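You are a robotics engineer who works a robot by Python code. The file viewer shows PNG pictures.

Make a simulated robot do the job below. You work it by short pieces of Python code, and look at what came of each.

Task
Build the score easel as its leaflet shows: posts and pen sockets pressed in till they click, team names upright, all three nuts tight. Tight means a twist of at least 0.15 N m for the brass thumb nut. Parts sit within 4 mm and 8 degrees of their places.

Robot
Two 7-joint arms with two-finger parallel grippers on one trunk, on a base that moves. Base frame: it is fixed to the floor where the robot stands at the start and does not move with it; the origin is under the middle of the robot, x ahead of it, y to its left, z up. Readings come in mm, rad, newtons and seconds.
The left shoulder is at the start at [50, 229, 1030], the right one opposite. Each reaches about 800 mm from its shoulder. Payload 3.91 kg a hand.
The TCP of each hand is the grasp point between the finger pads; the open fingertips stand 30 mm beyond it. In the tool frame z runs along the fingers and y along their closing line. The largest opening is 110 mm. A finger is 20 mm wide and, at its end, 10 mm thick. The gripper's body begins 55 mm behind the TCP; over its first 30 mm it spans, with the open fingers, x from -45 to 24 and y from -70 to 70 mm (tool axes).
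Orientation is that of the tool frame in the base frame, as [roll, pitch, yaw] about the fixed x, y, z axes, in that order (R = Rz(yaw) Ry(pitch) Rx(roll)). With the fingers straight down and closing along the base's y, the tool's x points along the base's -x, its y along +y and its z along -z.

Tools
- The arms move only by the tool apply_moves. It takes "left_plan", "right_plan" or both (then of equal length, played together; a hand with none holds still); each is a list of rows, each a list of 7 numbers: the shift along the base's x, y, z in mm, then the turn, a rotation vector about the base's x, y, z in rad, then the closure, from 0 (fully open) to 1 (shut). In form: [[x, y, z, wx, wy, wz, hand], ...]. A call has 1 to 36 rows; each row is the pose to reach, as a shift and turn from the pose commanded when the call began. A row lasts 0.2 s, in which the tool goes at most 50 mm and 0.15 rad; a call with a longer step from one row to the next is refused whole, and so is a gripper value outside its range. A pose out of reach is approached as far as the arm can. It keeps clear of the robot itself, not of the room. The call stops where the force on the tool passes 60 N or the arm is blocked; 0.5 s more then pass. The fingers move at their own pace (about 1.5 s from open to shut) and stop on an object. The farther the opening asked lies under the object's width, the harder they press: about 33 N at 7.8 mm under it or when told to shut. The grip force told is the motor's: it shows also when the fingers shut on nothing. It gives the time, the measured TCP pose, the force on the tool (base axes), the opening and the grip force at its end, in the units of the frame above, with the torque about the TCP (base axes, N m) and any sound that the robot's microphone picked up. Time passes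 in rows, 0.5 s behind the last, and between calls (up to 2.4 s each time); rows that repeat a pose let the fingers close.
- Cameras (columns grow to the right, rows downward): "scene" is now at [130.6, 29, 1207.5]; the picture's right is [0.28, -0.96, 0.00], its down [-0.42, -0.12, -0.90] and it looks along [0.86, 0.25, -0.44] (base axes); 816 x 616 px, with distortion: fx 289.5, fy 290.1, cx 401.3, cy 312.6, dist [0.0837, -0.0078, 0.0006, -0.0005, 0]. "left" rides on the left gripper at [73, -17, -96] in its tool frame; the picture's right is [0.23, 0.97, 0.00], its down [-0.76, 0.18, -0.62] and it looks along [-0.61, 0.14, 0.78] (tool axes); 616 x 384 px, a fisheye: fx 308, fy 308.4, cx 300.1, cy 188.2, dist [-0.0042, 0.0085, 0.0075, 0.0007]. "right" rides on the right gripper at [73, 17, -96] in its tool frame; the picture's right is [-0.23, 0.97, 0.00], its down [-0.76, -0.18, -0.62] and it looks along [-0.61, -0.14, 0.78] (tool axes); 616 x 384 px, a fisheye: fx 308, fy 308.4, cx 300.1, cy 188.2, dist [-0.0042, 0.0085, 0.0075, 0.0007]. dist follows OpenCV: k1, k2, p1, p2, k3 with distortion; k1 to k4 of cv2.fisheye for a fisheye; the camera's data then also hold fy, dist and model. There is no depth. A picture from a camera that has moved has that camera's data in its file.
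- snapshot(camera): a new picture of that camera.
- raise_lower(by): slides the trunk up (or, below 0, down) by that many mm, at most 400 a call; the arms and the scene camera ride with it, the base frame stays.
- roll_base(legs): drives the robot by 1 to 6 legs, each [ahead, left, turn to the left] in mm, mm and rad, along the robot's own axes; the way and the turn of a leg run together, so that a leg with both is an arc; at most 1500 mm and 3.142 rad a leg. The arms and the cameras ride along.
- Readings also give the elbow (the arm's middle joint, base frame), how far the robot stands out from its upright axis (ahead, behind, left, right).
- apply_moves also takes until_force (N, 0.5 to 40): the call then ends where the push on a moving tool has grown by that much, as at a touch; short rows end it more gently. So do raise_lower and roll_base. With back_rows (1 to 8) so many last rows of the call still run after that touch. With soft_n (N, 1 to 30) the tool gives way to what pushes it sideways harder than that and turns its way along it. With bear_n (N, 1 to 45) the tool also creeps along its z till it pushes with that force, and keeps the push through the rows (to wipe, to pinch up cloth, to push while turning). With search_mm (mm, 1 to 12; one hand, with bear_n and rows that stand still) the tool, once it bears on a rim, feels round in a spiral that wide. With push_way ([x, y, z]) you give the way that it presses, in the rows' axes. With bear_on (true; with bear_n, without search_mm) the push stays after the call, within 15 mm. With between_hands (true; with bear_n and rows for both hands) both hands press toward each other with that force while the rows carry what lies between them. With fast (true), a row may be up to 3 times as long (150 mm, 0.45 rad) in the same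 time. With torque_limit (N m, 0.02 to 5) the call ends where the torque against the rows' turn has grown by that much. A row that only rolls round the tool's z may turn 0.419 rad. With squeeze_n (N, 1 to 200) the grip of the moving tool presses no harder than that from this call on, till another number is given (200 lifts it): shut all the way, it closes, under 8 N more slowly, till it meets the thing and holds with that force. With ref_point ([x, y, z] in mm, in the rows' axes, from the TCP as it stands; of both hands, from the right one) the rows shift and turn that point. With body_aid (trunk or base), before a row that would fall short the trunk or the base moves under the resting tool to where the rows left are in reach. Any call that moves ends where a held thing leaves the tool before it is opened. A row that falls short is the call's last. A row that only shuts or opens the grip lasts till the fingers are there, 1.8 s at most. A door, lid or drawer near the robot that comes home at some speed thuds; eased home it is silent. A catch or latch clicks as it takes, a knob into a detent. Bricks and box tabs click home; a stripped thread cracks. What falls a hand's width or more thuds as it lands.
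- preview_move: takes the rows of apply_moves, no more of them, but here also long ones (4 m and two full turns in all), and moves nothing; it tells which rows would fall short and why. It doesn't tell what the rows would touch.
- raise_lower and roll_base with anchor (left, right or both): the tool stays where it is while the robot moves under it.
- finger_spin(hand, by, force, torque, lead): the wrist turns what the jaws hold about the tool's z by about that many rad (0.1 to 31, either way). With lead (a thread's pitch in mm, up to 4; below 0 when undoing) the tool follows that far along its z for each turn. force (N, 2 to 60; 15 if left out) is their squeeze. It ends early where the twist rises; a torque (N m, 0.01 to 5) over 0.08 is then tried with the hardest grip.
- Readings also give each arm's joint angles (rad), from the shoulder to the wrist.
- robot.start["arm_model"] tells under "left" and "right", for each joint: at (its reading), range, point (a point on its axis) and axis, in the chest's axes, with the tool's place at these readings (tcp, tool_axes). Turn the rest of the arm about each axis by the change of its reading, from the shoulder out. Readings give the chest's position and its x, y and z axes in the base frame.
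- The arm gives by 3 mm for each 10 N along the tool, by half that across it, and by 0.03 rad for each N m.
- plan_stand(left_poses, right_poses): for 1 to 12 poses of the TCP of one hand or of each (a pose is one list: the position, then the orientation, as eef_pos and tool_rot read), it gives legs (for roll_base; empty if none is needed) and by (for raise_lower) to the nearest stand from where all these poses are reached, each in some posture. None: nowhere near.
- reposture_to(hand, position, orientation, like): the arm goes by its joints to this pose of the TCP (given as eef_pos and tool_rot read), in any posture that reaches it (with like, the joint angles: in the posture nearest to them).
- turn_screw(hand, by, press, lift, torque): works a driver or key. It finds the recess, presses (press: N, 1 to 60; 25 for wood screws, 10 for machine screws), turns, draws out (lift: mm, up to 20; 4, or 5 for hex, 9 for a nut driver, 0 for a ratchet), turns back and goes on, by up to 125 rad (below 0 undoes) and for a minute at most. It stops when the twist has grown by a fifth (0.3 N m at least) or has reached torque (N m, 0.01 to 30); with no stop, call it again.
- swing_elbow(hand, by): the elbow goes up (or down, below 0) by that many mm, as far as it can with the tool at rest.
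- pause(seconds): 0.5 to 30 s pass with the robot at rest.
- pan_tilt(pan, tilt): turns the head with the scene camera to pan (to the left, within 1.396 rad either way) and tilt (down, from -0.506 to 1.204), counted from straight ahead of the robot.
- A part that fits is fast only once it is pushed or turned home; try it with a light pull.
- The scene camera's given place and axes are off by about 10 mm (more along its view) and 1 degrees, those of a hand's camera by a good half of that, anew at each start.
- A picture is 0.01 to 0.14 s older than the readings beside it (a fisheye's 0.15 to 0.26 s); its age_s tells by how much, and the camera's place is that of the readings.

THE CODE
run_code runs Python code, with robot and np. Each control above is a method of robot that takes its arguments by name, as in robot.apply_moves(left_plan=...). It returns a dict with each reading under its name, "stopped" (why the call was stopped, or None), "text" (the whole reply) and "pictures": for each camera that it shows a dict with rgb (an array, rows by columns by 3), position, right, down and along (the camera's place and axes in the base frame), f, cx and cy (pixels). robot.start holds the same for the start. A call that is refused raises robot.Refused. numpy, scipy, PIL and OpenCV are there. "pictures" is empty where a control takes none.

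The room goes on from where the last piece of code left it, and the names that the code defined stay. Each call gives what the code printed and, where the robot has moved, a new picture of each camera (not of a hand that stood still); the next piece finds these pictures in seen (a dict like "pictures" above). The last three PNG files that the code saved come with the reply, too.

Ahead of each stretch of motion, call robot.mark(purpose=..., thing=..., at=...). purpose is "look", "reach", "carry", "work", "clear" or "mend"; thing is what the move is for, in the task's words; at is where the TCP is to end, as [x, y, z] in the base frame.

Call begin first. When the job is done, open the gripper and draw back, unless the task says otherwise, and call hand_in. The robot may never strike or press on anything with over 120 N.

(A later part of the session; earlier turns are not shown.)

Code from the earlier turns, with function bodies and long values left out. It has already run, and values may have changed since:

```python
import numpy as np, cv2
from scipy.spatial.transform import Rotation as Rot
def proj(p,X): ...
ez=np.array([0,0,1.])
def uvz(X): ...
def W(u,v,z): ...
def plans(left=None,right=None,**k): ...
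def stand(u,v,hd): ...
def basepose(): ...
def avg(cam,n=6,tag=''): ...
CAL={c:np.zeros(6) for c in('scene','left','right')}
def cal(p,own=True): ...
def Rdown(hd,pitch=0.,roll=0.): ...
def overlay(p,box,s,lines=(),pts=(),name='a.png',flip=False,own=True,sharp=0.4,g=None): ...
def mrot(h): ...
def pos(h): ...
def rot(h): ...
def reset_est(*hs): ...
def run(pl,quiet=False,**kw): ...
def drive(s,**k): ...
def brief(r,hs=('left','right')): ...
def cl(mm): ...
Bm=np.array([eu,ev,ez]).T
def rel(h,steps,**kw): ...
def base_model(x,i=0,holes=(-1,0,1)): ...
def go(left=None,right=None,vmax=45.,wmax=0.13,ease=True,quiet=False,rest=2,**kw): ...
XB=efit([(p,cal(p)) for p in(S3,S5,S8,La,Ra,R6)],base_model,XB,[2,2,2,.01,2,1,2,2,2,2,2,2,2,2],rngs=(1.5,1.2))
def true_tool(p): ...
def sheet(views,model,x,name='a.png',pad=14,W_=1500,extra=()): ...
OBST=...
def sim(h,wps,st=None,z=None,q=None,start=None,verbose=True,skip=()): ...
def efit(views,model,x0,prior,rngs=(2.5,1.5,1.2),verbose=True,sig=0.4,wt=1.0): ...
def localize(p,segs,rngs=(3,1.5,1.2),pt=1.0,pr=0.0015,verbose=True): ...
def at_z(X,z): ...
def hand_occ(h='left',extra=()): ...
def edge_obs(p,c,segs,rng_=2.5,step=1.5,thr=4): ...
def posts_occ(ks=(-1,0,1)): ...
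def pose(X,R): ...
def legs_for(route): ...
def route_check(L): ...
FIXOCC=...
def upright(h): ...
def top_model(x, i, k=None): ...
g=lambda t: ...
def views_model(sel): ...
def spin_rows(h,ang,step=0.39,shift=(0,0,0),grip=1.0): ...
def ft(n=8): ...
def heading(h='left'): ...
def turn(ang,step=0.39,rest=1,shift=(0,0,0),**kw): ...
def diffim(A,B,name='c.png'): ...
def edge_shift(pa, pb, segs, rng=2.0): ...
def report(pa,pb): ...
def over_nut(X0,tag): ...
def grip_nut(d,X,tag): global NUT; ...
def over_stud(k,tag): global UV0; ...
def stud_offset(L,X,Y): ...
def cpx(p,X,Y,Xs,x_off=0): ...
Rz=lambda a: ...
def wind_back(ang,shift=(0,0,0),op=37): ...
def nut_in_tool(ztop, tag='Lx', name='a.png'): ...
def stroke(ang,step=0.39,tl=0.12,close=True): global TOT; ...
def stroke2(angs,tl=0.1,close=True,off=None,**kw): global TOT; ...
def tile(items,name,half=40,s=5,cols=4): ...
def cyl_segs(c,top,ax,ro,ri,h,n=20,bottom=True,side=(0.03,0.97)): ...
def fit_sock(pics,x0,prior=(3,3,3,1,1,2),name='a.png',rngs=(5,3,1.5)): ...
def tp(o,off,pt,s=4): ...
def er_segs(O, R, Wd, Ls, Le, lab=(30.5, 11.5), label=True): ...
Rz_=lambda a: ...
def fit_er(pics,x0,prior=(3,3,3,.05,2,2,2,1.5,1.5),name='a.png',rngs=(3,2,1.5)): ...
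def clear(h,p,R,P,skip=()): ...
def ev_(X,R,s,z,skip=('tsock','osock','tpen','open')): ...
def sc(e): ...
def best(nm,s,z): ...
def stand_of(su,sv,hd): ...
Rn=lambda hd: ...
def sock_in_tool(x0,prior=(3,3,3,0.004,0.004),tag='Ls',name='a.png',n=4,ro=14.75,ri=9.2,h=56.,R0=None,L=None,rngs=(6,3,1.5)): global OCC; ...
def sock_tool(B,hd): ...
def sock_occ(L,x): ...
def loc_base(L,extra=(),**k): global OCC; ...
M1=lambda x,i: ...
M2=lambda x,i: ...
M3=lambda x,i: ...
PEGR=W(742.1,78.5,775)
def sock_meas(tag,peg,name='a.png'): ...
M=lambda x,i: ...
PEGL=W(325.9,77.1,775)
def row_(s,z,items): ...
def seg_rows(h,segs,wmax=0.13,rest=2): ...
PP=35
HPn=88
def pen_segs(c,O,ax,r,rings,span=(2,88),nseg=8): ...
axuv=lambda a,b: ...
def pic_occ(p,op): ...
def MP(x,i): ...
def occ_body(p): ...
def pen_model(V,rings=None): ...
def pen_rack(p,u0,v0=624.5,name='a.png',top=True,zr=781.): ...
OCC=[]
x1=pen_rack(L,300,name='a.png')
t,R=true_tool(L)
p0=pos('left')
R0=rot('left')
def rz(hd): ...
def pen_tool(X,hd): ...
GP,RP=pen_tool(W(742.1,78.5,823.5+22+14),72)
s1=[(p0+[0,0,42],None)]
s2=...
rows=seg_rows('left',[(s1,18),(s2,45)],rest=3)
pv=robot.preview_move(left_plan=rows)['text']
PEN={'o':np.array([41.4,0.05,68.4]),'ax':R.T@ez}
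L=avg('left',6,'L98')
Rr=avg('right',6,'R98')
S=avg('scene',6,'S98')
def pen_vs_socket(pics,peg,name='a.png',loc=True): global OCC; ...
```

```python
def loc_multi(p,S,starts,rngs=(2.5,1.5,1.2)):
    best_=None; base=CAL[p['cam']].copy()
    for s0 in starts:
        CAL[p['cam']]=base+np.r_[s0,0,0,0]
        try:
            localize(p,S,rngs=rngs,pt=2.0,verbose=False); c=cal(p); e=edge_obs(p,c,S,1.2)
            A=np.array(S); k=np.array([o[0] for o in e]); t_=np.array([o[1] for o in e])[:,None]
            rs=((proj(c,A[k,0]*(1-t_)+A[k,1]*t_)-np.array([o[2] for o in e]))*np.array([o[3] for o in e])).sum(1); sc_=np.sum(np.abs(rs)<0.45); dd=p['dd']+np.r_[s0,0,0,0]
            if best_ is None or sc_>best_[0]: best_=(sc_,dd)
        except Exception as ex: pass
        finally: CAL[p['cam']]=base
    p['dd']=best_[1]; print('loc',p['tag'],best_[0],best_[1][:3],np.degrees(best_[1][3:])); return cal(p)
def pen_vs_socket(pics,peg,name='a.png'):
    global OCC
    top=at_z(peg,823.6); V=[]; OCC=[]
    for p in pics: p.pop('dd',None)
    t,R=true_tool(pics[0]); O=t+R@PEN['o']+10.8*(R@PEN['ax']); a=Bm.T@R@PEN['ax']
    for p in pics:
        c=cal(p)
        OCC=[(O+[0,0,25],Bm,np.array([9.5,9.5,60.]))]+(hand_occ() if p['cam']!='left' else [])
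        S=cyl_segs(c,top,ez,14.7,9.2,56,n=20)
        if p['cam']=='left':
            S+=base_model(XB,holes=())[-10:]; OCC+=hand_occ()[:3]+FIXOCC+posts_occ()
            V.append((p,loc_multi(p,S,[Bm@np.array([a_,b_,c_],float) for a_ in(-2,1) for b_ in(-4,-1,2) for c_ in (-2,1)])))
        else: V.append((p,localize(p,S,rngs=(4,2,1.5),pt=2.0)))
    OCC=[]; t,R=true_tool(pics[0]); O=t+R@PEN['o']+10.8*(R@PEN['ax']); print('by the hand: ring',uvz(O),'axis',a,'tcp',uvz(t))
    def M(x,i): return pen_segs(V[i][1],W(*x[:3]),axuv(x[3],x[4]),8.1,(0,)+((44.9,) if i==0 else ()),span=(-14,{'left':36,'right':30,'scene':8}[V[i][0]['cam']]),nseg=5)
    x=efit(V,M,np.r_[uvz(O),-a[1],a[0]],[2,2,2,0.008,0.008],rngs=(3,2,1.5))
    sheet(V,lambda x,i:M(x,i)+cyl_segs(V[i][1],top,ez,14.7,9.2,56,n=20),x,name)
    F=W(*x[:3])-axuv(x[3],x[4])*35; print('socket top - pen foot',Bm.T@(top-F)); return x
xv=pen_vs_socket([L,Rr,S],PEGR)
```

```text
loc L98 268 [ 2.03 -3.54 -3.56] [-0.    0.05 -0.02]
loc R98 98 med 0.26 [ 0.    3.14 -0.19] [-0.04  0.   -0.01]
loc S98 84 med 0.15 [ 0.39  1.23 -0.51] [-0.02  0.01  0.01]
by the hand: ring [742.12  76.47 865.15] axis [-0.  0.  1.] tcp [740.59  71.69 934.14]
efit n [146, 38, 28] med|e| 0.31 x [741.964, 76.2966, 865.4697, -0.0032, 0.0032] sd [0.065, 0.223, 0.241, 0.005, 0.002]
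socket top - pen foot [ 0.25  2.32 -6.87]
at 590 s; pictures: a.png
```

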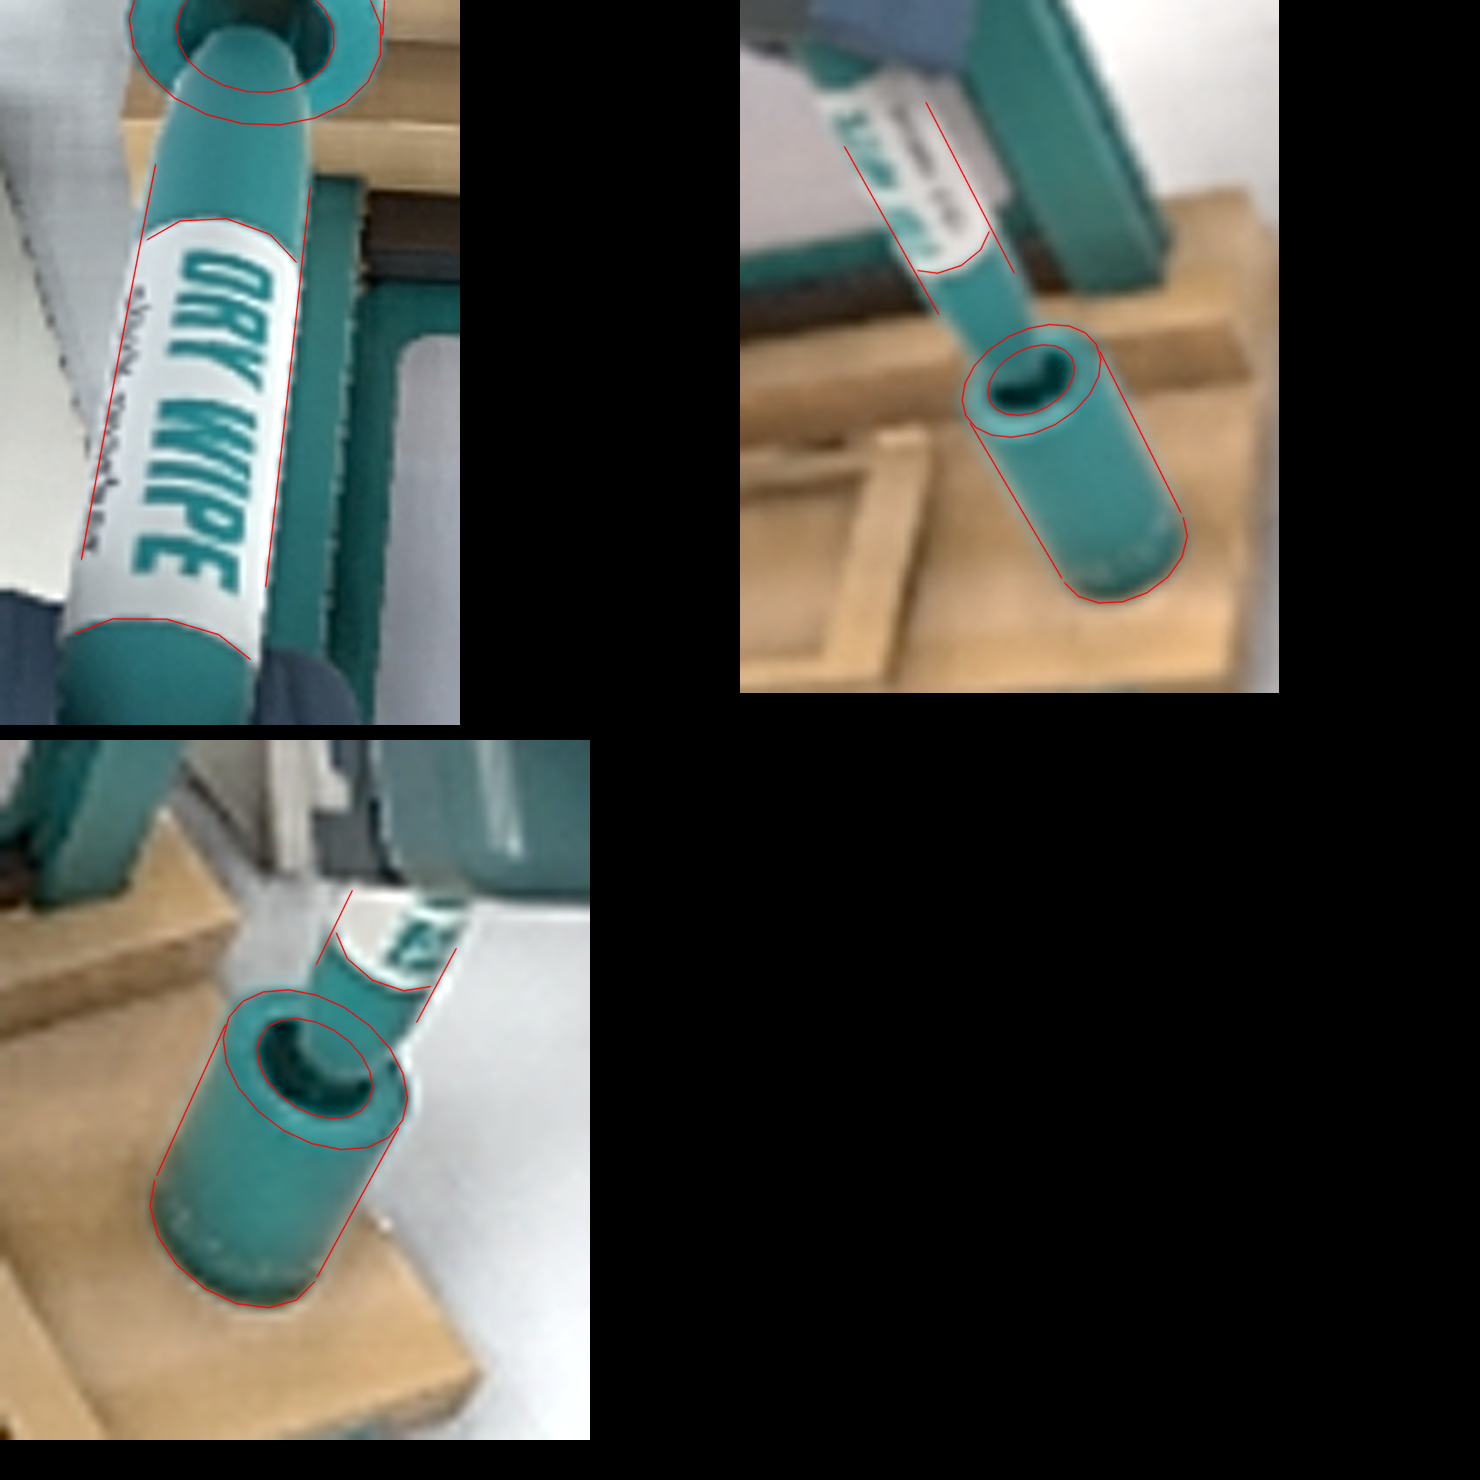

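```python
robot.mark(purpose='carry',thing='teal pen',at=[float(v) for v in pos('left')+Bm@[0.2,2.2,-51]])
r=rel('left',[((0.2,2.0,-2),None,1.0)]+[((0.2,2.0,-k),None,1.0) for k in (7,12,17,22,27,32,37,42,46,49,51,53,55,57)],until_force=4)
L=avg('left',6,'L99'); Rr=avg('right',6,'R99'); S=avg('scene',6,'S99')
tile([(p,W(742,78,835)) for p in (L,Rr,S)],'a.png',half=60,s=4.5,cols=3)
```

```text
t 593.9 stopped: stopped in row 15 (left hand): the force on the tool changed by as much as was asked; the commanded pose now lies on the row's line, as far along as the tool got
  left uvz [740.98  77.52 884.6 ] z [0.182, 0.542, -0.821] y [-0.95, 0.313, -0.004] Fuvz [-0.65 -0.28  0.5 ] T [0.06 0.01 0.03] open 15.0 gf 33.2 
    q [1.372, -0.086, -1.751, 1.536, 0.822, -1.655, 1.998] elbow [ 472.  153. 1098.] chest 1160.1
  >> left joints allow a turn about the tool's z of: [5.236, -1.745]
  >> stops so far: 2
  >> stopped in row 15 (left hand): the force on the tool changed by as much as was asked; the commanded pose now lies on the row's line, as far along as the tool got
at 594 s; pictures: scene, left, a.png
```

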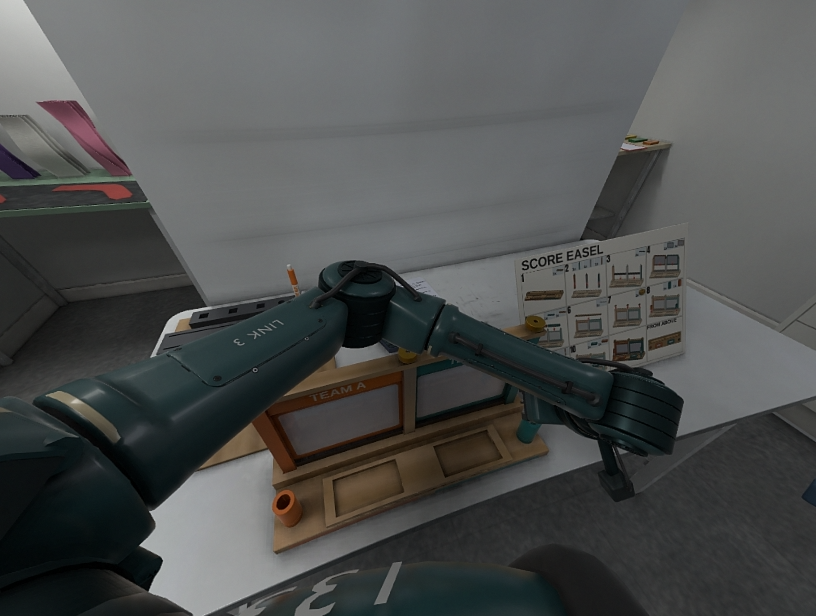

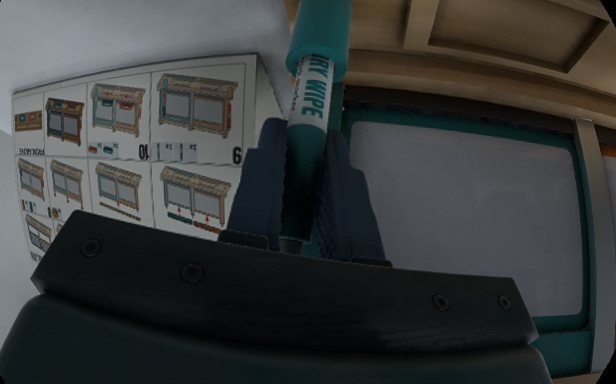

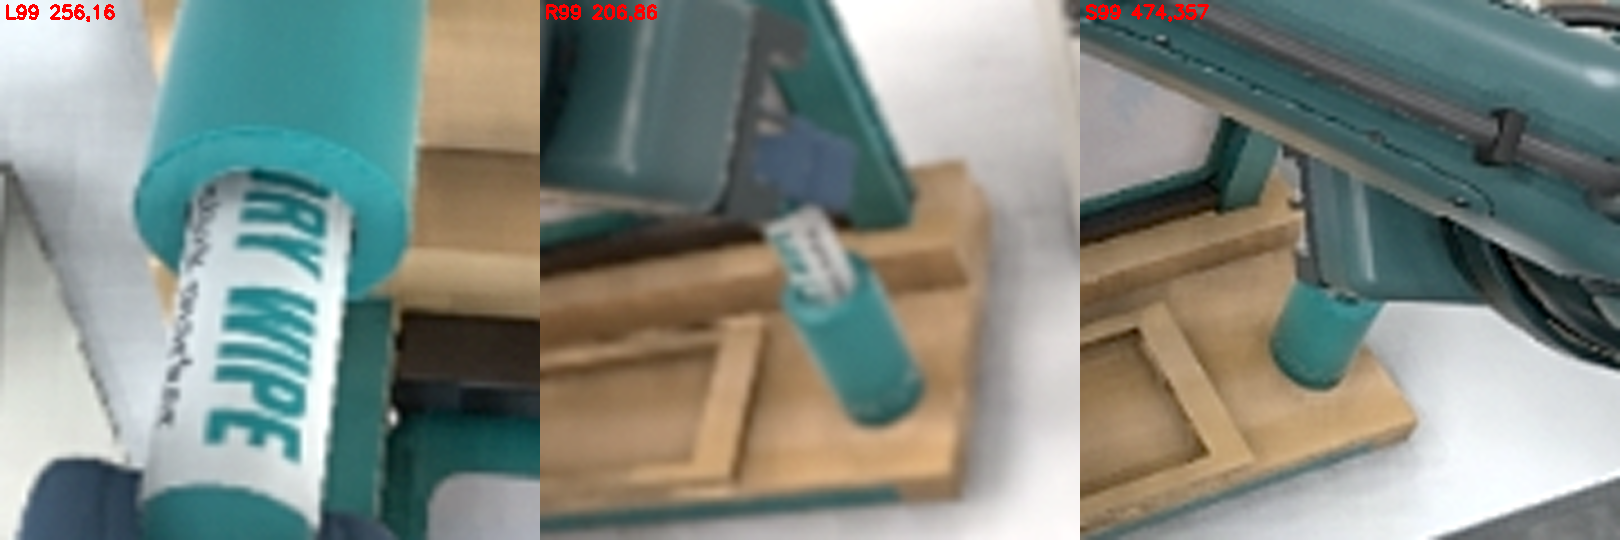

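```python
robot.mark(purpose='clear',thing='teal pen',at=[float(v) for v in pos('left')-rot('left')[:,2]*70])
r=rel('left',[((0,0,0),None,cl(36))]); reset_est('left')
OBST['tpen']=(W(742.1,78.5,820),W(742.1,78.5,910),8)
p0=pos('left'); Ra=rot('left'); HPn=85; RPn=Rdown(HPn,PP); Gp=W(349.2,620.3,861.5)
s1=[(p0-Ra[:,2]*70,None),(W(705,40,1025),Rdown(58,PP)),(W(640,115,1062),Rdown(44,PP)),(W(500,330,1045),Rdown(60,PP)),(W(362,530,915),Rdown(80,PP)),(Gp+Bm@[-4,-45,6],RPn)]
s2=[(Gp,RPn)]
sim('left',s1+s2,skip=('tpen','open','tsock'))
rows=seg_rows('left',[(s1,45),(s2,20)],rest=3); print(len(rows)); pv=robot.preview_move(left_plan=rows)['text']; print(pv)
```

```text
t 594.7 stopped: None
  left uvz [742.15  77.42 885.8 ] z [0.181, 0.54, -0.822] y [-0.95, 0.313, -0.004] Fuvz [0.66 1.01 0.1 ] T [-0.01  0.03 -0.05] open 36.1 gf 0.1 
    q [1.372, -0.089, -1.749, 1.531, 0.822, -1.653, 1.997] elbow [ 475.  155. 1093.] chest 1160.0
  >> left joints allow a turn about the tool's z of: [5.236, -1.745]
  >> stops so far: 2
  at [729.  40. 943.] q [ 1.44 -0.13 -1.66  1.64  0.91 -1.81  2.05] elbow [ 482.  148. 1120.] err 0.000
  at [ 705.   40. 1025.] q [ 1.58  0.   -1.51  1.88  1.02 -1.83  1.86] elbow [ 455.  178. 1165.] err 0.000
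  at [ 640.  115. 1062.] q [ 1.62  0.42 -1.42  2.14  1.09 -1.67  1.5 ] elbow [ 340.  238. 1179.] err 0.000
  at [ 500.  330. 1045.] q [ 1.55  1.05 -1.4   2.04  1.08 -1.42  1.11] elbow [ 148.  232. 1159.] err 0.000
  at [362. 530. 915.] q [ 1.32  1.12 -1.5   1.37  1.02 -0.97  0.9 ] elbow [ 126.  221. 1123.] err 0.000
  at [345. 575. 868.] q [ 1.25  0.97 -1.51  1.03  1.06 -0.84  0.84] elbow [ 165.  232. 1102.] err 0.000
  at [349. 620. 862.] q [ 1.26  0.76 -1.46  0.59  1.23 -0.77  0.53] elbow [ 229.  242. 1090.] err 0.001
  margin (np.float64(0.18), 6) maxerr 0.001 {'upper': (44, 'bar', [738.0, 65.0, 905.0]), 'fore': (49, 'nutM', [738.0, 65.0, 905.0]), 'body': (50, 'bar', [738.0, 65.0, 905.0])}
27
every row is in reach
at 595 s; pictures: scene, left
```

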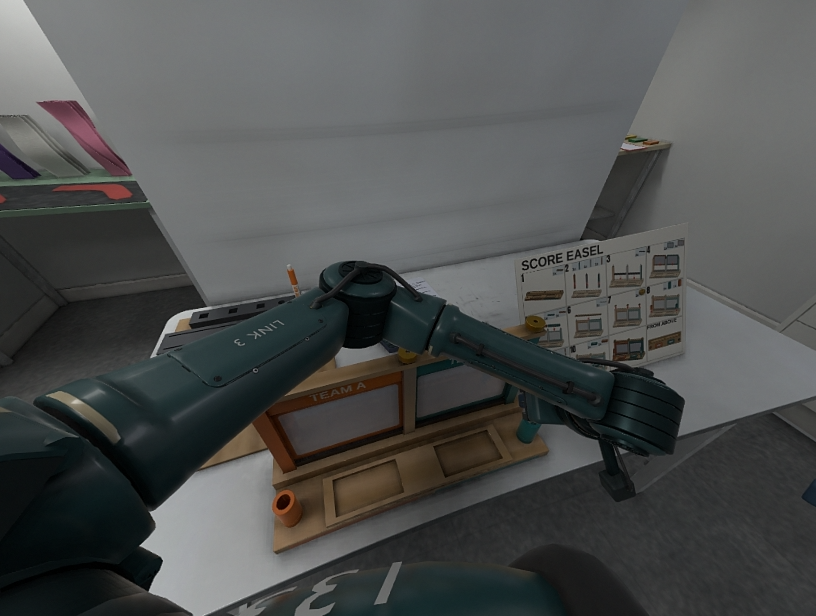

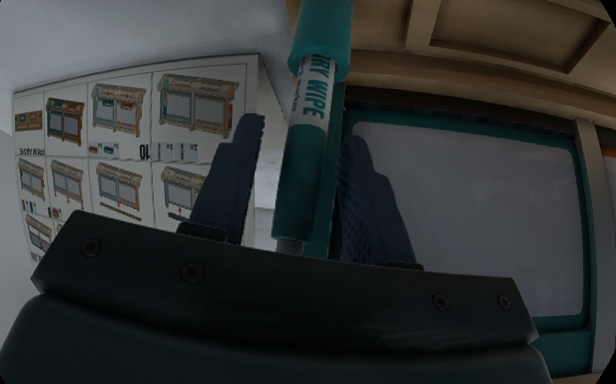

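```python
robot.mark(purpose='reach',thing='orange pen',at=[float(v) for v in Gp])
r=run({'left_plan':rows})
L=avg('left',6,'L100'); OCC=[]; x1=pen_rack(L,349.5,name='a.png'); t,R=true_tool(L)
for h in (-20,0,60,76,100): X=W(x1[0],x1[1],781)+axuv(0,x1[2])*h; print(h,uvz(X),R.T@(X-t))
```

```text
t 600.2 stopped: None
  left uvz [350.97 620.48 859.8 ] z [0.049, 0.571, -0.82] y [-0.996, 0.087, 0.0] Fuvz [ 0.86 -0.49 -0.8 ] T [0.01 0.01 0.01] open 36.1 gf 0.0 
    q [1.292, 0.77, -1.548, 0.6, 1.288, -0.756, 0.545] elbow [ 229.  244. 1093.] chest 1158.6
  >> left joints allow a turn about the tool's z of: [3.491, -2.443]
  >> stops so far: 2
efit n [231] med|e| 0.19 x [350.3118, 627.7333, 0.0024, 8.348, 11.0122, 56.4743, 103.3065] sd [0.095, 0.152, 0.001, 0.033, 0.184, 0.104, 0.076]
-20 [350.26 627.73 761.  ] [52.89  1.59 85.98]
0 [350.31 627.73 781.  ] [41.43  1.58 69.59]
60 [350.46 627.73 841.  ] [ 7.03  1.58 20.43]
76 [350.49 627.73 857.  ] [-2.14  1.58  7.32]
100 [350.55 627.73 881.  ] [-15.9    1.58 -12.34]
at 600 s; pictures: scene, left, a.png
```

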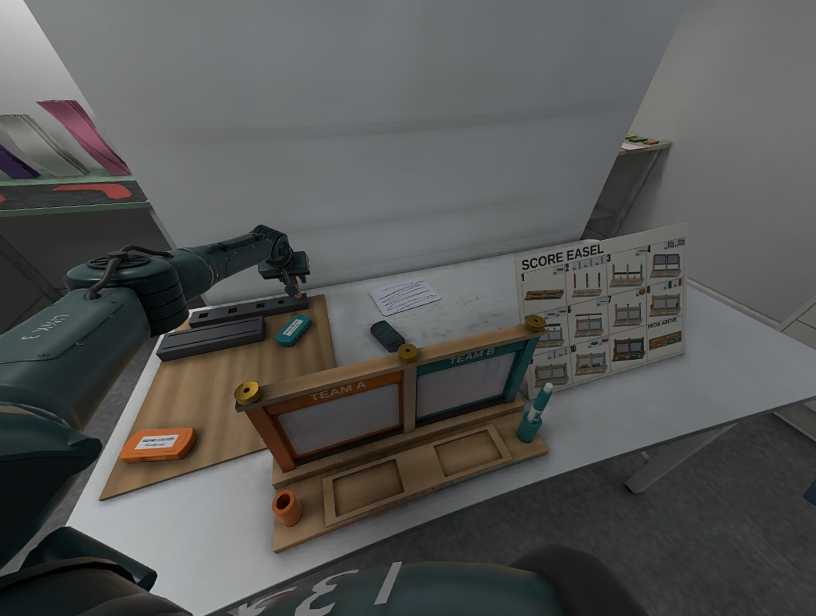

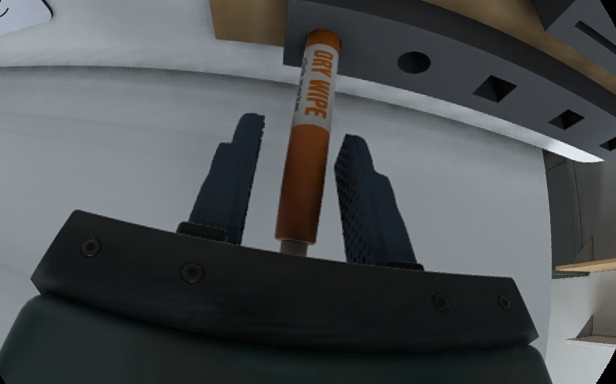

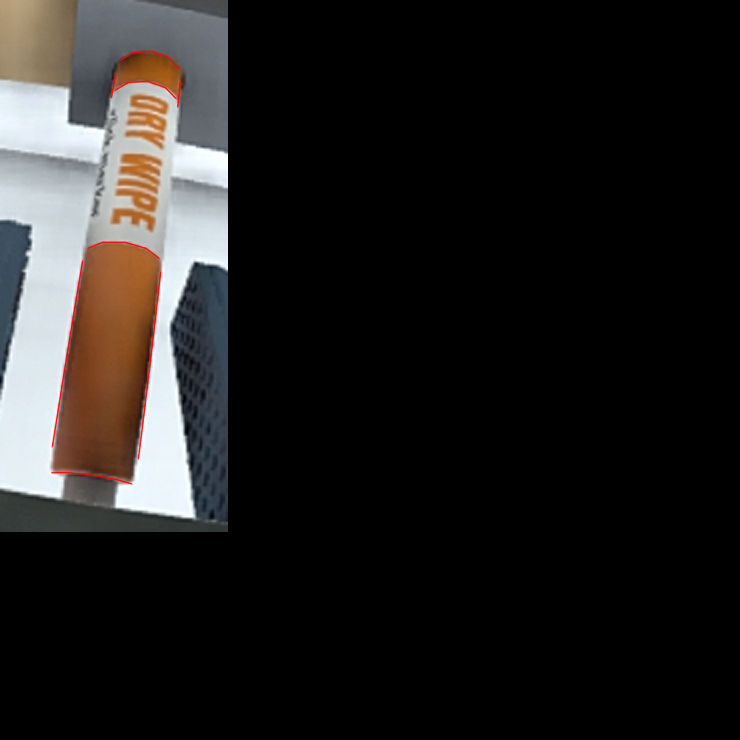

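```python
dd=Bm.T@(mrot('left')@[0,1.0,0])
r=rel('left',[(dd,None,cl(28)),(dd,None,1.0)])
L=avg('left',6,'L101'); t,R=true_tool(L); PEN={'o':np.array([41.85,0.05,67.3]),'ax':R.T@ez}
p0=pos('left'); R0=rot('left')
SBk=(360,-446,53.6); DB=W(*SBk[:2],0)-np.r_[basepose()[:2],0]
s1=[(p0+[0,0,42],None)]; s2=[(W(320,560,925),None),(W(245,385,938),rz(95))]
q=sim('left',s1+s2,skip=('open',))
GP,RP=pen_tool(at_z(PEGL,823.6+24.2+9),116)
s3=[(W(205,105,938),rz(102)),(W(262,58,938),rz(110)),(GP,RP)]
sim('left',s3+[(GP-[0,0,53],RP)],st=stand(*SBk),q=q,start=(s2[-1][0]+DB,s2[-1][1]),skip=('open','osock'))
rows=seg_rows('left',[(s1,18),(s2,45)],rest=0); print(len(rows)); pv=robot.preview_move(left_plan=rows)['text']; print(pv,uvz(GP))
route_check(legs_for([SBk]))
```

```text
t 601.3 stopped: None
  left uvz [348.71 620.39 862.5 ] z [0.049, 0.571, -0.82] y [-0.996, 0.087, 0.0] Fuvz [-0.2   0.36  0.4 ] T [0.02 0.01 0.  ] open 15.2 gf 33.1 
    q [1.293, 0.777, -1.548, 0.609, 1.285, -0.757, 0.546] elbow [ 226.  245. 1094.] chest 1158.6
  >> left joints allow a turn about the tool's z of: [3.491, -2.443]
  >> stops so far: 2
  at [349. 620. 903.] q [ 1.37  0.82 -1.55  0.7   1.26 -0.84  0.57] elbow [ 213.  245. 1114.] err 0.000
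  at [320. 560. 925.] q [ 1.42  1.13 -1.6   1.24  1.11 -0.94  0.85] elbow [ 125.  221. 1135.] err 0.000
  at [245. 385. 938.] q [ 1.41  1.64 -1.64  2.08  0.86 -1.18  1.36] elbow [   4.  123. 1157.] err 0.000
  margin (np.float64(0.43), 4) maxerr 0.000 {}
  at [205. 105. 938.] q [ 1.39  1.67 -1.66  2.33  0.77 -1.38  1.65] elbow [ -51.  -94. 1159.] err 0.000
  at [262.  58. 938.] q [ 1.39  1.41 -1.66  2.42  0.8  -1.69  2.03] elbow [   3.  -35. 1144.] err 0.000
  at [328.  73. 936.] q [ 1.4   1.11 -1.63  2.22  0.89 -1.82  2.18] elbow [  80.   13. 1131.] err 0.000
  at [328.  73. 883.] q [ 1.3   1.08 -1.7   2.16  0.77 -1.72  2.24] elbow [  87.   13. 1112.] err 0.000
  margin (np.float64(0.09), 4) maxerr 0.000 {'body': (26, 'bar', [199.0, 152.0, 938.0])}
11
every row is in reach [327.84  73.3  935.94]
[ 399. -278.] 54 leg 480 L [339. 578.] R [ 855. -167.]
[ 390. -320.] 54 leg 504 L [330. 536.] R [ 845. -209.]
[ 380. -362.] 54 leg 531 L [320. 494.] R [ 835. -251.]
[ 370. -404.] 54 leg 559 L [310. 452.] R [ 825. -293.]
[ 360. -446.] 54 leg 589 L [300. 410.] R [ 815. -336.]
at 601 s; pictures: scene, left
```

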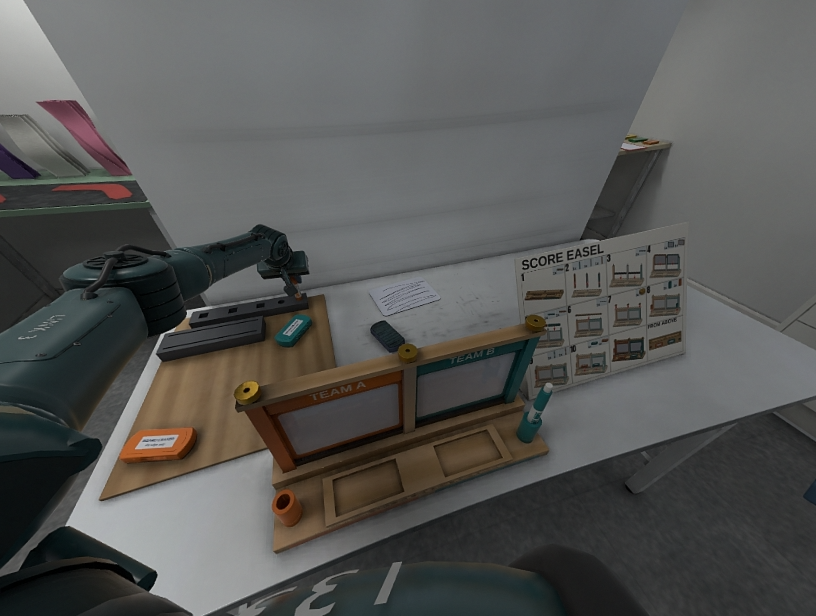

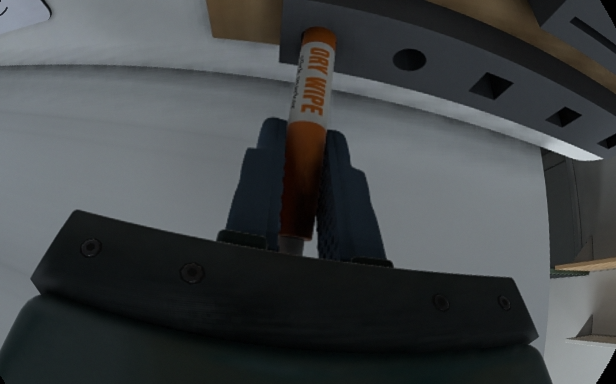

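```python
robot.mark(purpose='carry',thing='orange pen',at=[float(v) for v in GP])
r=run({'left_plan':rows})
r=drive(SBk); brief(r,('left',))
S=avg('scene',6,'S102'); OCC=[]
L=avg('left',4,'L102')
s3=[(W(205,105,938),rz(102)),(W(262,58,938),rz(110)),(GP,RP)]
sim('left',s3,skip=('open','osock'))
pl=plans(s3,vmax=38); print(len(pl['left_plan']),robot.preview_move(**pl)['text'])
overlay(S,(200,280,620,520),3.5,[list(s) for s in base_model(XB,holes=())]+[(s,1) for s in cyl_segs(cal(S),at_z(PEGL,823.6),ez,14.7,9.2,56)],name='a.png')
```

```text
t 603.9 stopped: None
  left uvz [241.19 383.39 936.9 ] z [-0.057, 0.575, -0.816] y [-0.996, -0.09, 0.005] Fuvz [ 1.11  0.5  -0.2 ] T [-0.01  0.02 -0.01] open 15.2 gf 32.9 
    q [1.342, 1.66, -1.593, 2.093, 0.84, -1.162, 1.374] elbow [   1.  120. 1161.] chest 1159.8
  >> left joints allow a turn about the tool's z of: [4.363, -1.571]
  >> stops so far: 2
t 605.9 stopped: None
  >> stops so far: 2
base (737.4, -677.4, 0.675) uv [ 360.98 -449.28] hd 53.67465117133057 chest [734.5, -676.5, 1159.5] out [428.0, 295.0, 598.0, 586.0]
t 605.9 stopped: None
  left uvz [187.08 170.74 936.6 ] z [-0.058, 0.575, -0.816] y [-0.996, -0.092, 0.005] Fuvz [-0.17 -0.15 -1.1 ] T [-0.01  0.01  0.01] open 15.2 gf 33.2 
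    q [1.342, 1.658, -1.592, 2.089, 0.841, -1.162, 1.37] elbow [ -52.  -94. 1160.] chest 1159.5
  >> stops so far: 2
  at [205. 105. 938.] q [ 1.33  1.66 -1.61  2.32  0.77 -1.36  1.65] elbow [ -49.  -97. 1161.] err 0.000
  at [262.  58. 938.] q [ 1.33  1.41 -1.6   2.41  0.79 -1.69  2.01] elbow [   3.  -39. 1142.] err 0.000
  at [328.  73. 936.] q [ 1.35  1.11 -1.58  2.21  0.87 -1.83  2.16] elbow [  79.    8. 1126.] err 0.000
  margin (np.float64(0.1), 4) maxerr 0.000 {'body': (31, 'bar', [193.0, 149.0, 937.0])}
7 every row is in reach
at 606 s; pictures: scene, right, left, a.png
```

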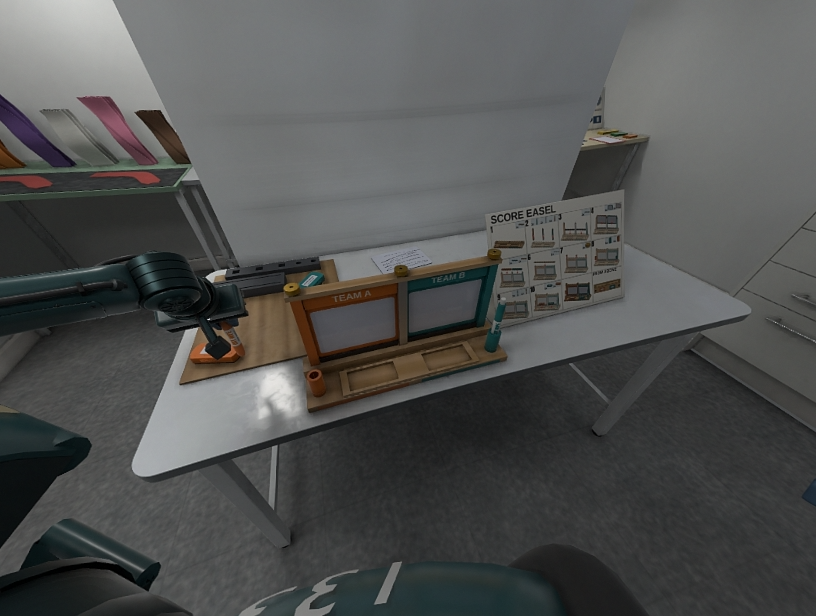

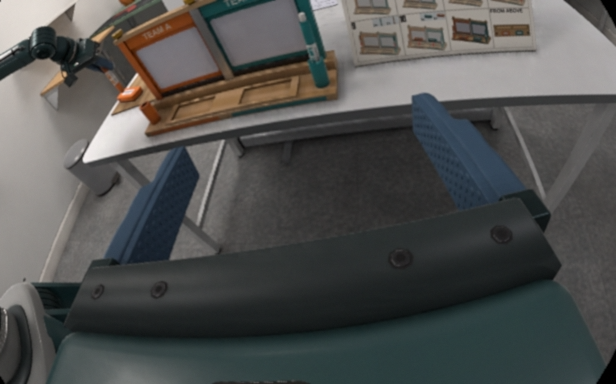

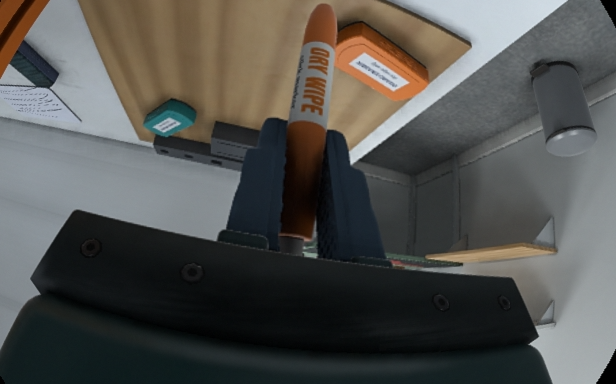

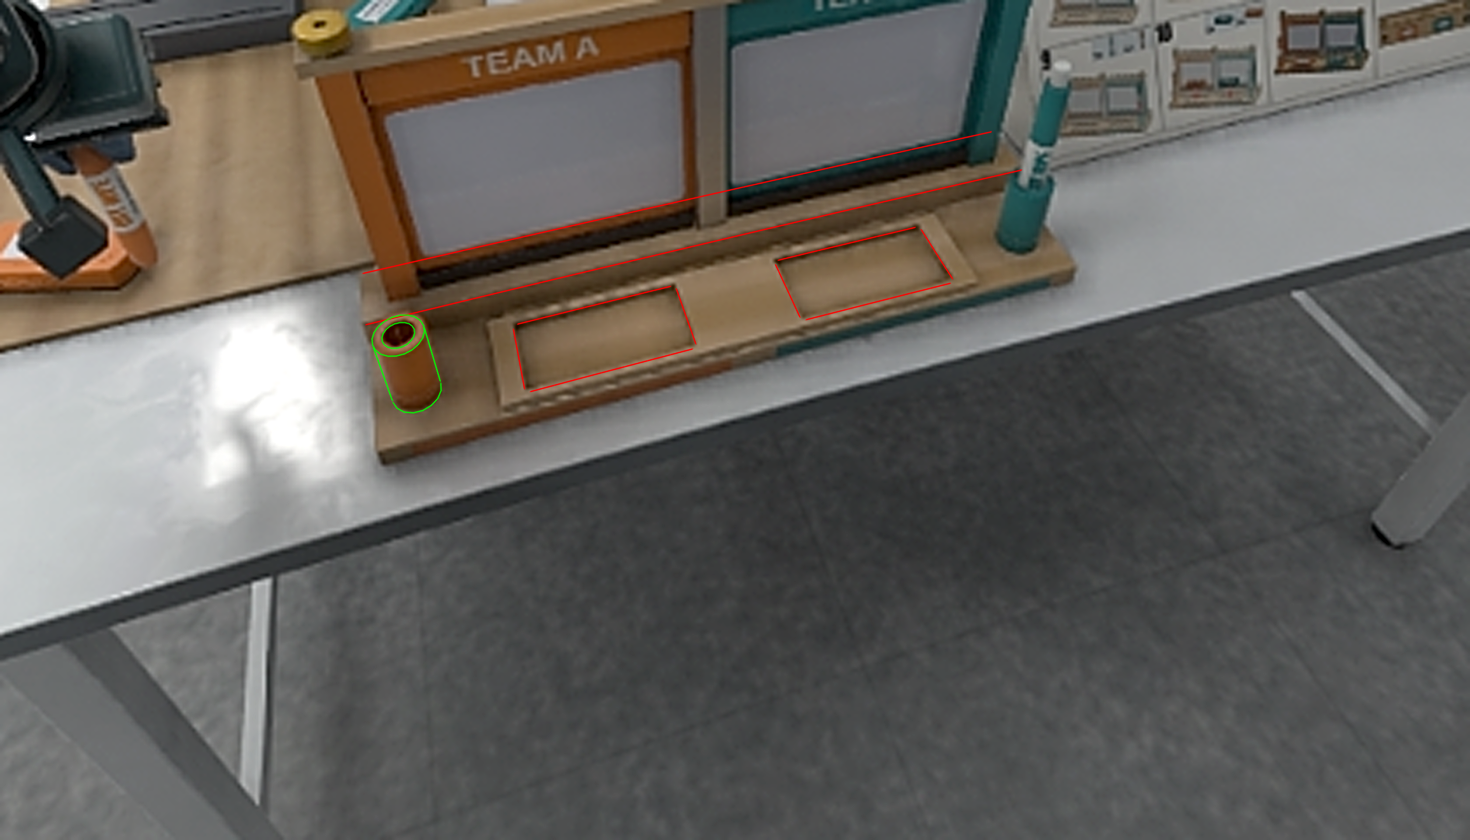

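```python
GP=GP+[0,0,4]
s3=[(W(205,105,941),rz(102)),(W(262,58,942),rz(110)),(GP,RP)]
r=go(left=s3,vmax=36,rest=3)
PEN['o']=PEN['o']+[0.9,0,1.2]
L=avg('left',6,'L103'); Rr=avg('right',6,'R103'); S=avg('scene',6,'S103')
tile([(p,W(326,77,835)) for p in (L,Rr,S)],'b.png',half=45,s=6,cols=3)
xv=pen_vs_socket([L,Rr,S],PEGL)
```

```text
t 608.1 stopped: None
  left uvz [328.77  72.36 939.9 ] z [-0.256, 0.514, -0.819] y [-0.898, -0.441, 0.004] Fuvz [-0.01  0.82 -0.9 ] T [ 0.02 -0.03 -0.02] open 15.2 gf 33.1 
    q [1.353, 1.103, -1.564, 2.213, 0.881, -1.841, 2.162] elbow [  79.   10. 1125.] chest 1159.5
  >> left joints allow a turn about the tool's z of: [5.411, -0.873]
  >> stops so far: 2
loc L103 25 [-3.82 -4.35 -2.46] [ 0.01 -0.   -0.  ]
loc R103 110 med 0.42 [-1.    2.58 -0.11] [-0.05 -0.02 -0.03]
loc S103 75 med 0.20 [-0.28  0.97 -0.3 ] [-0.02 -0.01 -0.  ]
by the hand: ring [332.16  75.16 865.02] axis [0. 0. 1.] tcp [334.41  71.5  934.85]
efit n [146, 27, 24] med|e| 0.30 x [333.1385, 74.4044, 866.4094, 0.0103, 0.0104] sd [0.2, 0.288, 0.345, 0.005, 0.004]
socket top - pen foot [-6.88  2.33 -7.81]
at 608 s; pictures: scene, left, b.png, a.png
```

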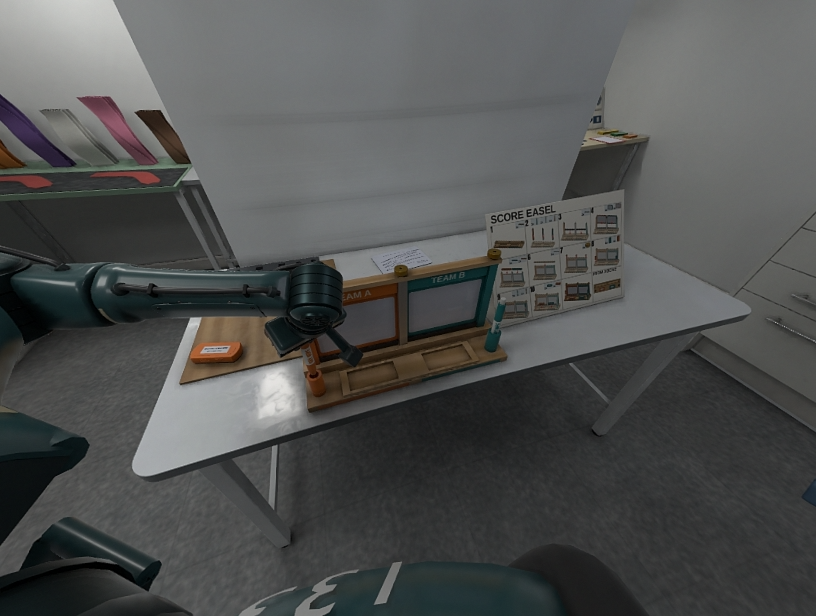

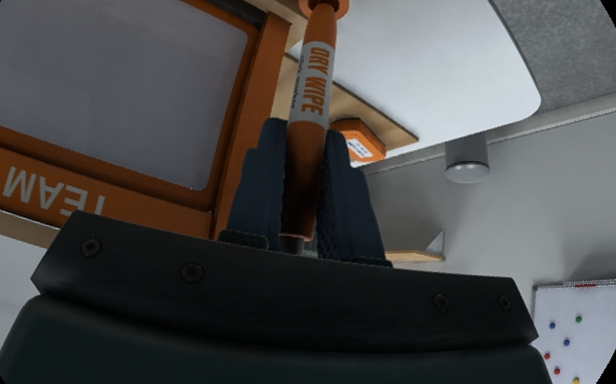

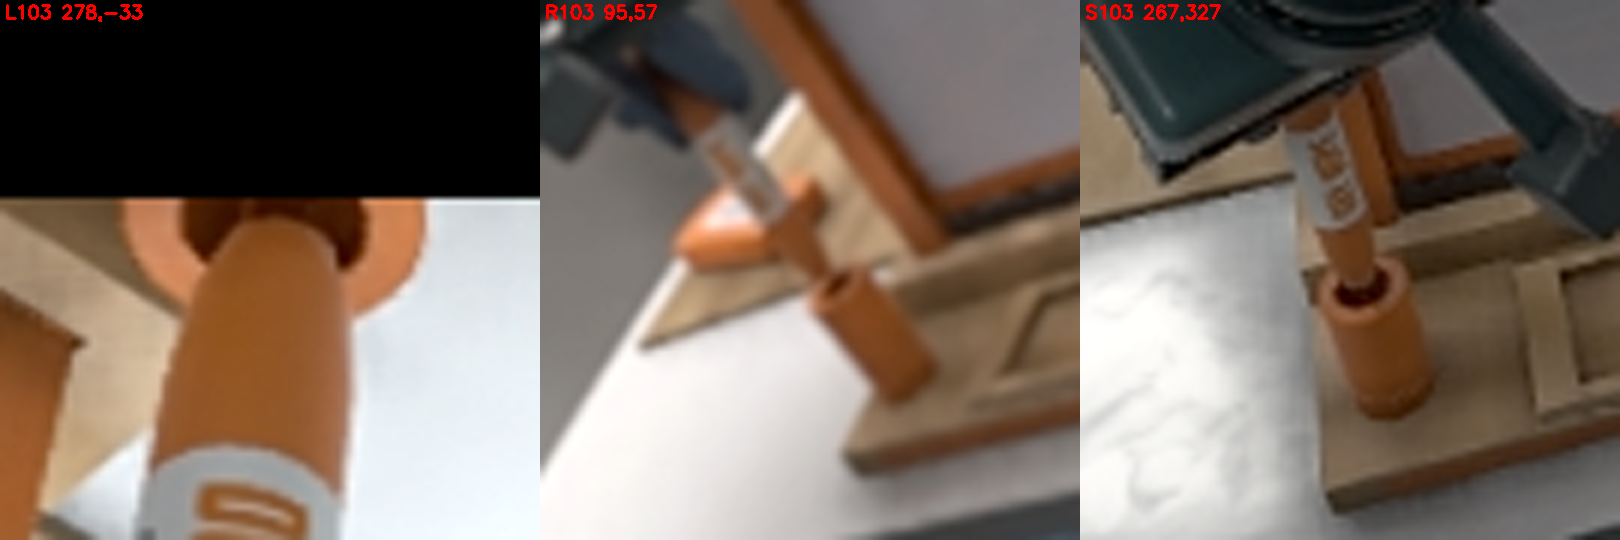

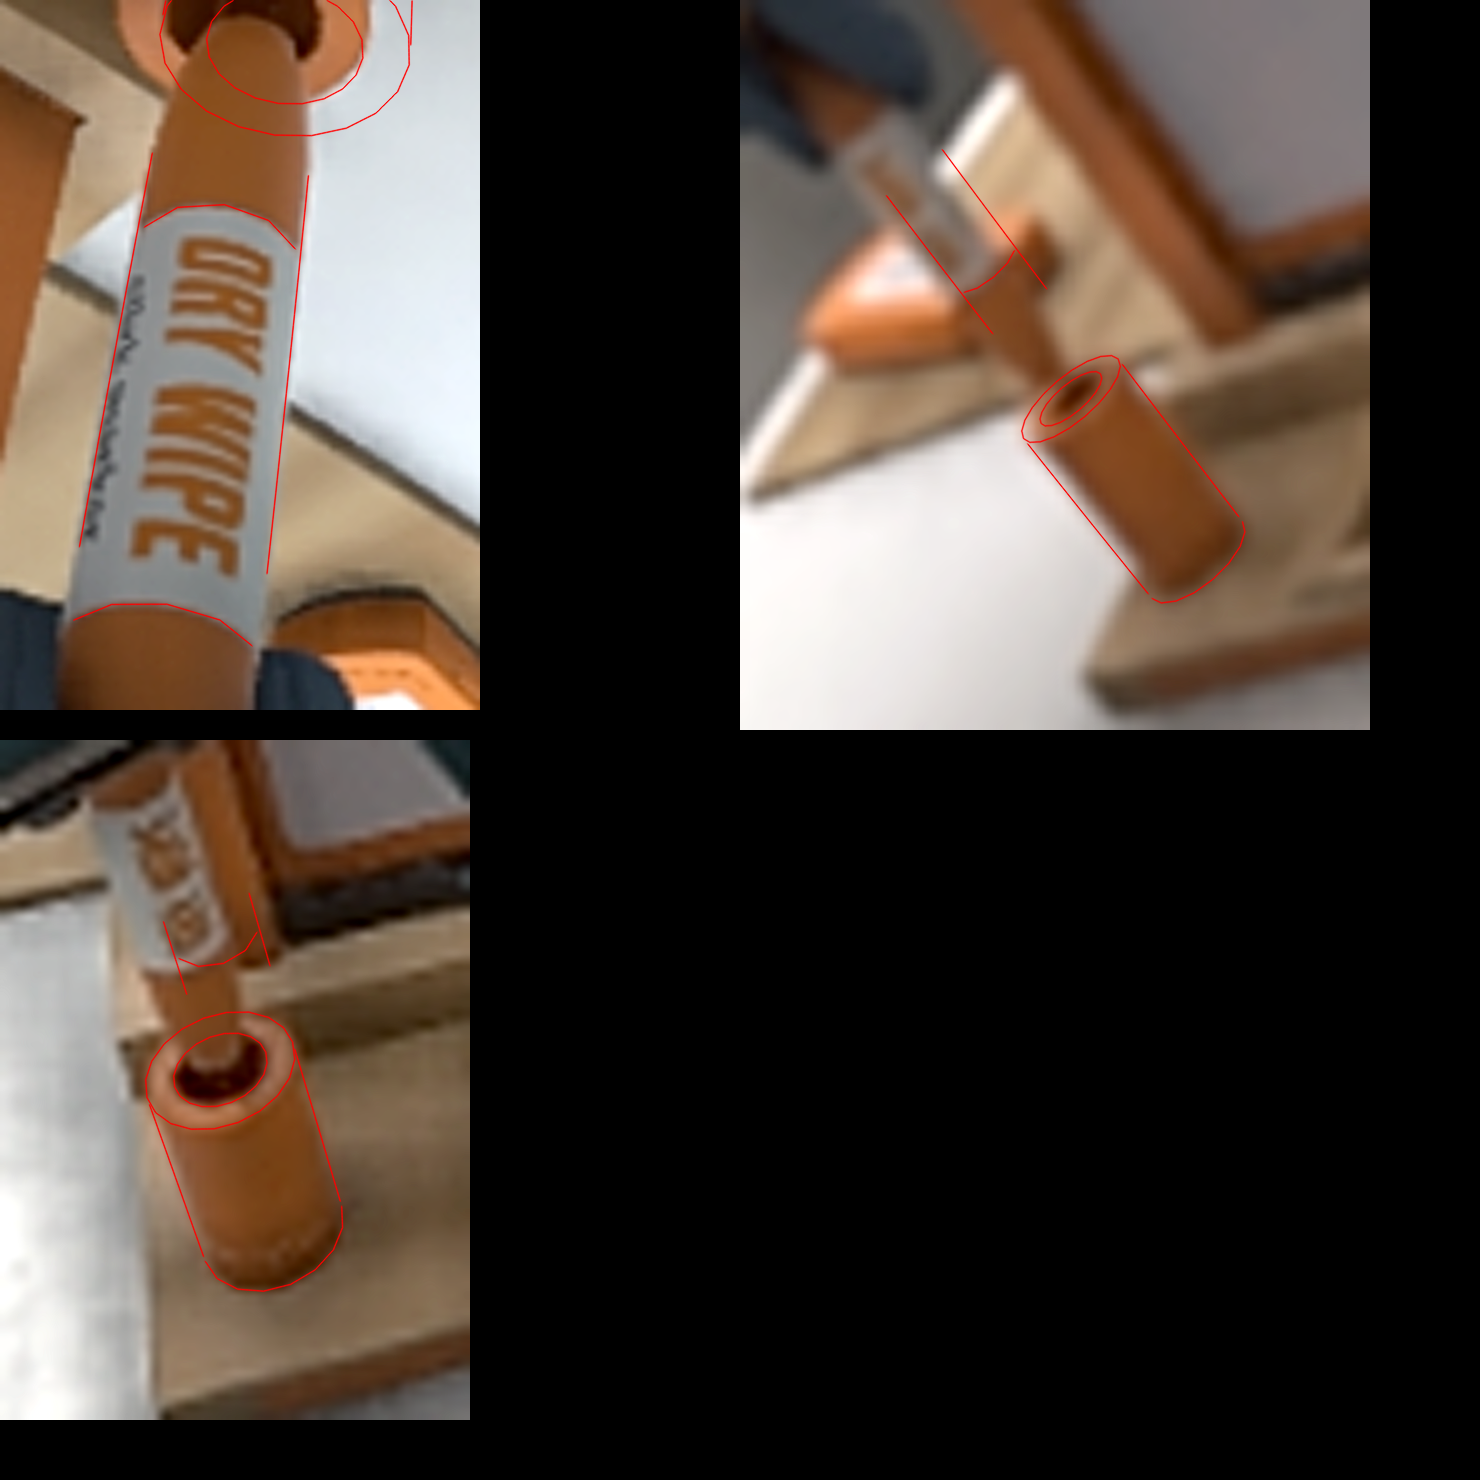

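```python
L.pop('dd',None); top=at_z(PEGL,823.6); c=cal(L); OCC=[]
S_=[s for s in cyl_segs(c,top,ez,14.7,9.2,56,n=36,bottom=False,side=None) if all((abs(q[0]-324)>11.5 and q[1]>1.5) for q in proj(c,np.array(s)))]
print(len(S_))
c=loc_multi(L,S_,[np.zeros(3),Bm@[1,-2,0.],Bm@[-1,1,0.]],rngs=(3,1.5,1.2))
t,R=true_tool(L); O=t+R@PEN['o']+10.8*(R@PEN['ax']); print('by the hand',uvz(O),uvz(t))
V=[(L,c),(Rr,cal(Rr)),(S,cal(S))]
def M(x,i): return pen_segs(V[i][1],W(*x[:3]),axuv(x[3],x[4]),8.1,(0,44.9),span=(-14,40),nseg=5)
x=efit(V,M,np.r_[uvz(O),0,0],[2,2,2,0.006,0.006],rngs=(2.5,1.5,1.2))
sheet(V,lambda x,i:M(x,i)+cyl_segs(V[i][1],top,ez,14.7,9.2,56,n=20),x,'a.png')
F=W(*x[:3])-axuv(x[3],x[4])*35; print('socket top - pen foot',Bm.T@(top-F))
```

```text
15
loc L103 30 [ 1.05 -1.66 -1.01] [0.01 0.01 0.  ]
by the hand [326.75  73.82 866.52] [329.01  70.18 936.35]
efit n [156, 35, 35] med|e| 0.29 x [327.4289, 73.5314, 867.3212, 0.0038, 0.0058] sd [0.176, 0.252, 0.285, 0.004, 0.003]
socket top - pen foot [-1.33  3.44 -8.72]
at 608 s; pictures: a.png
```

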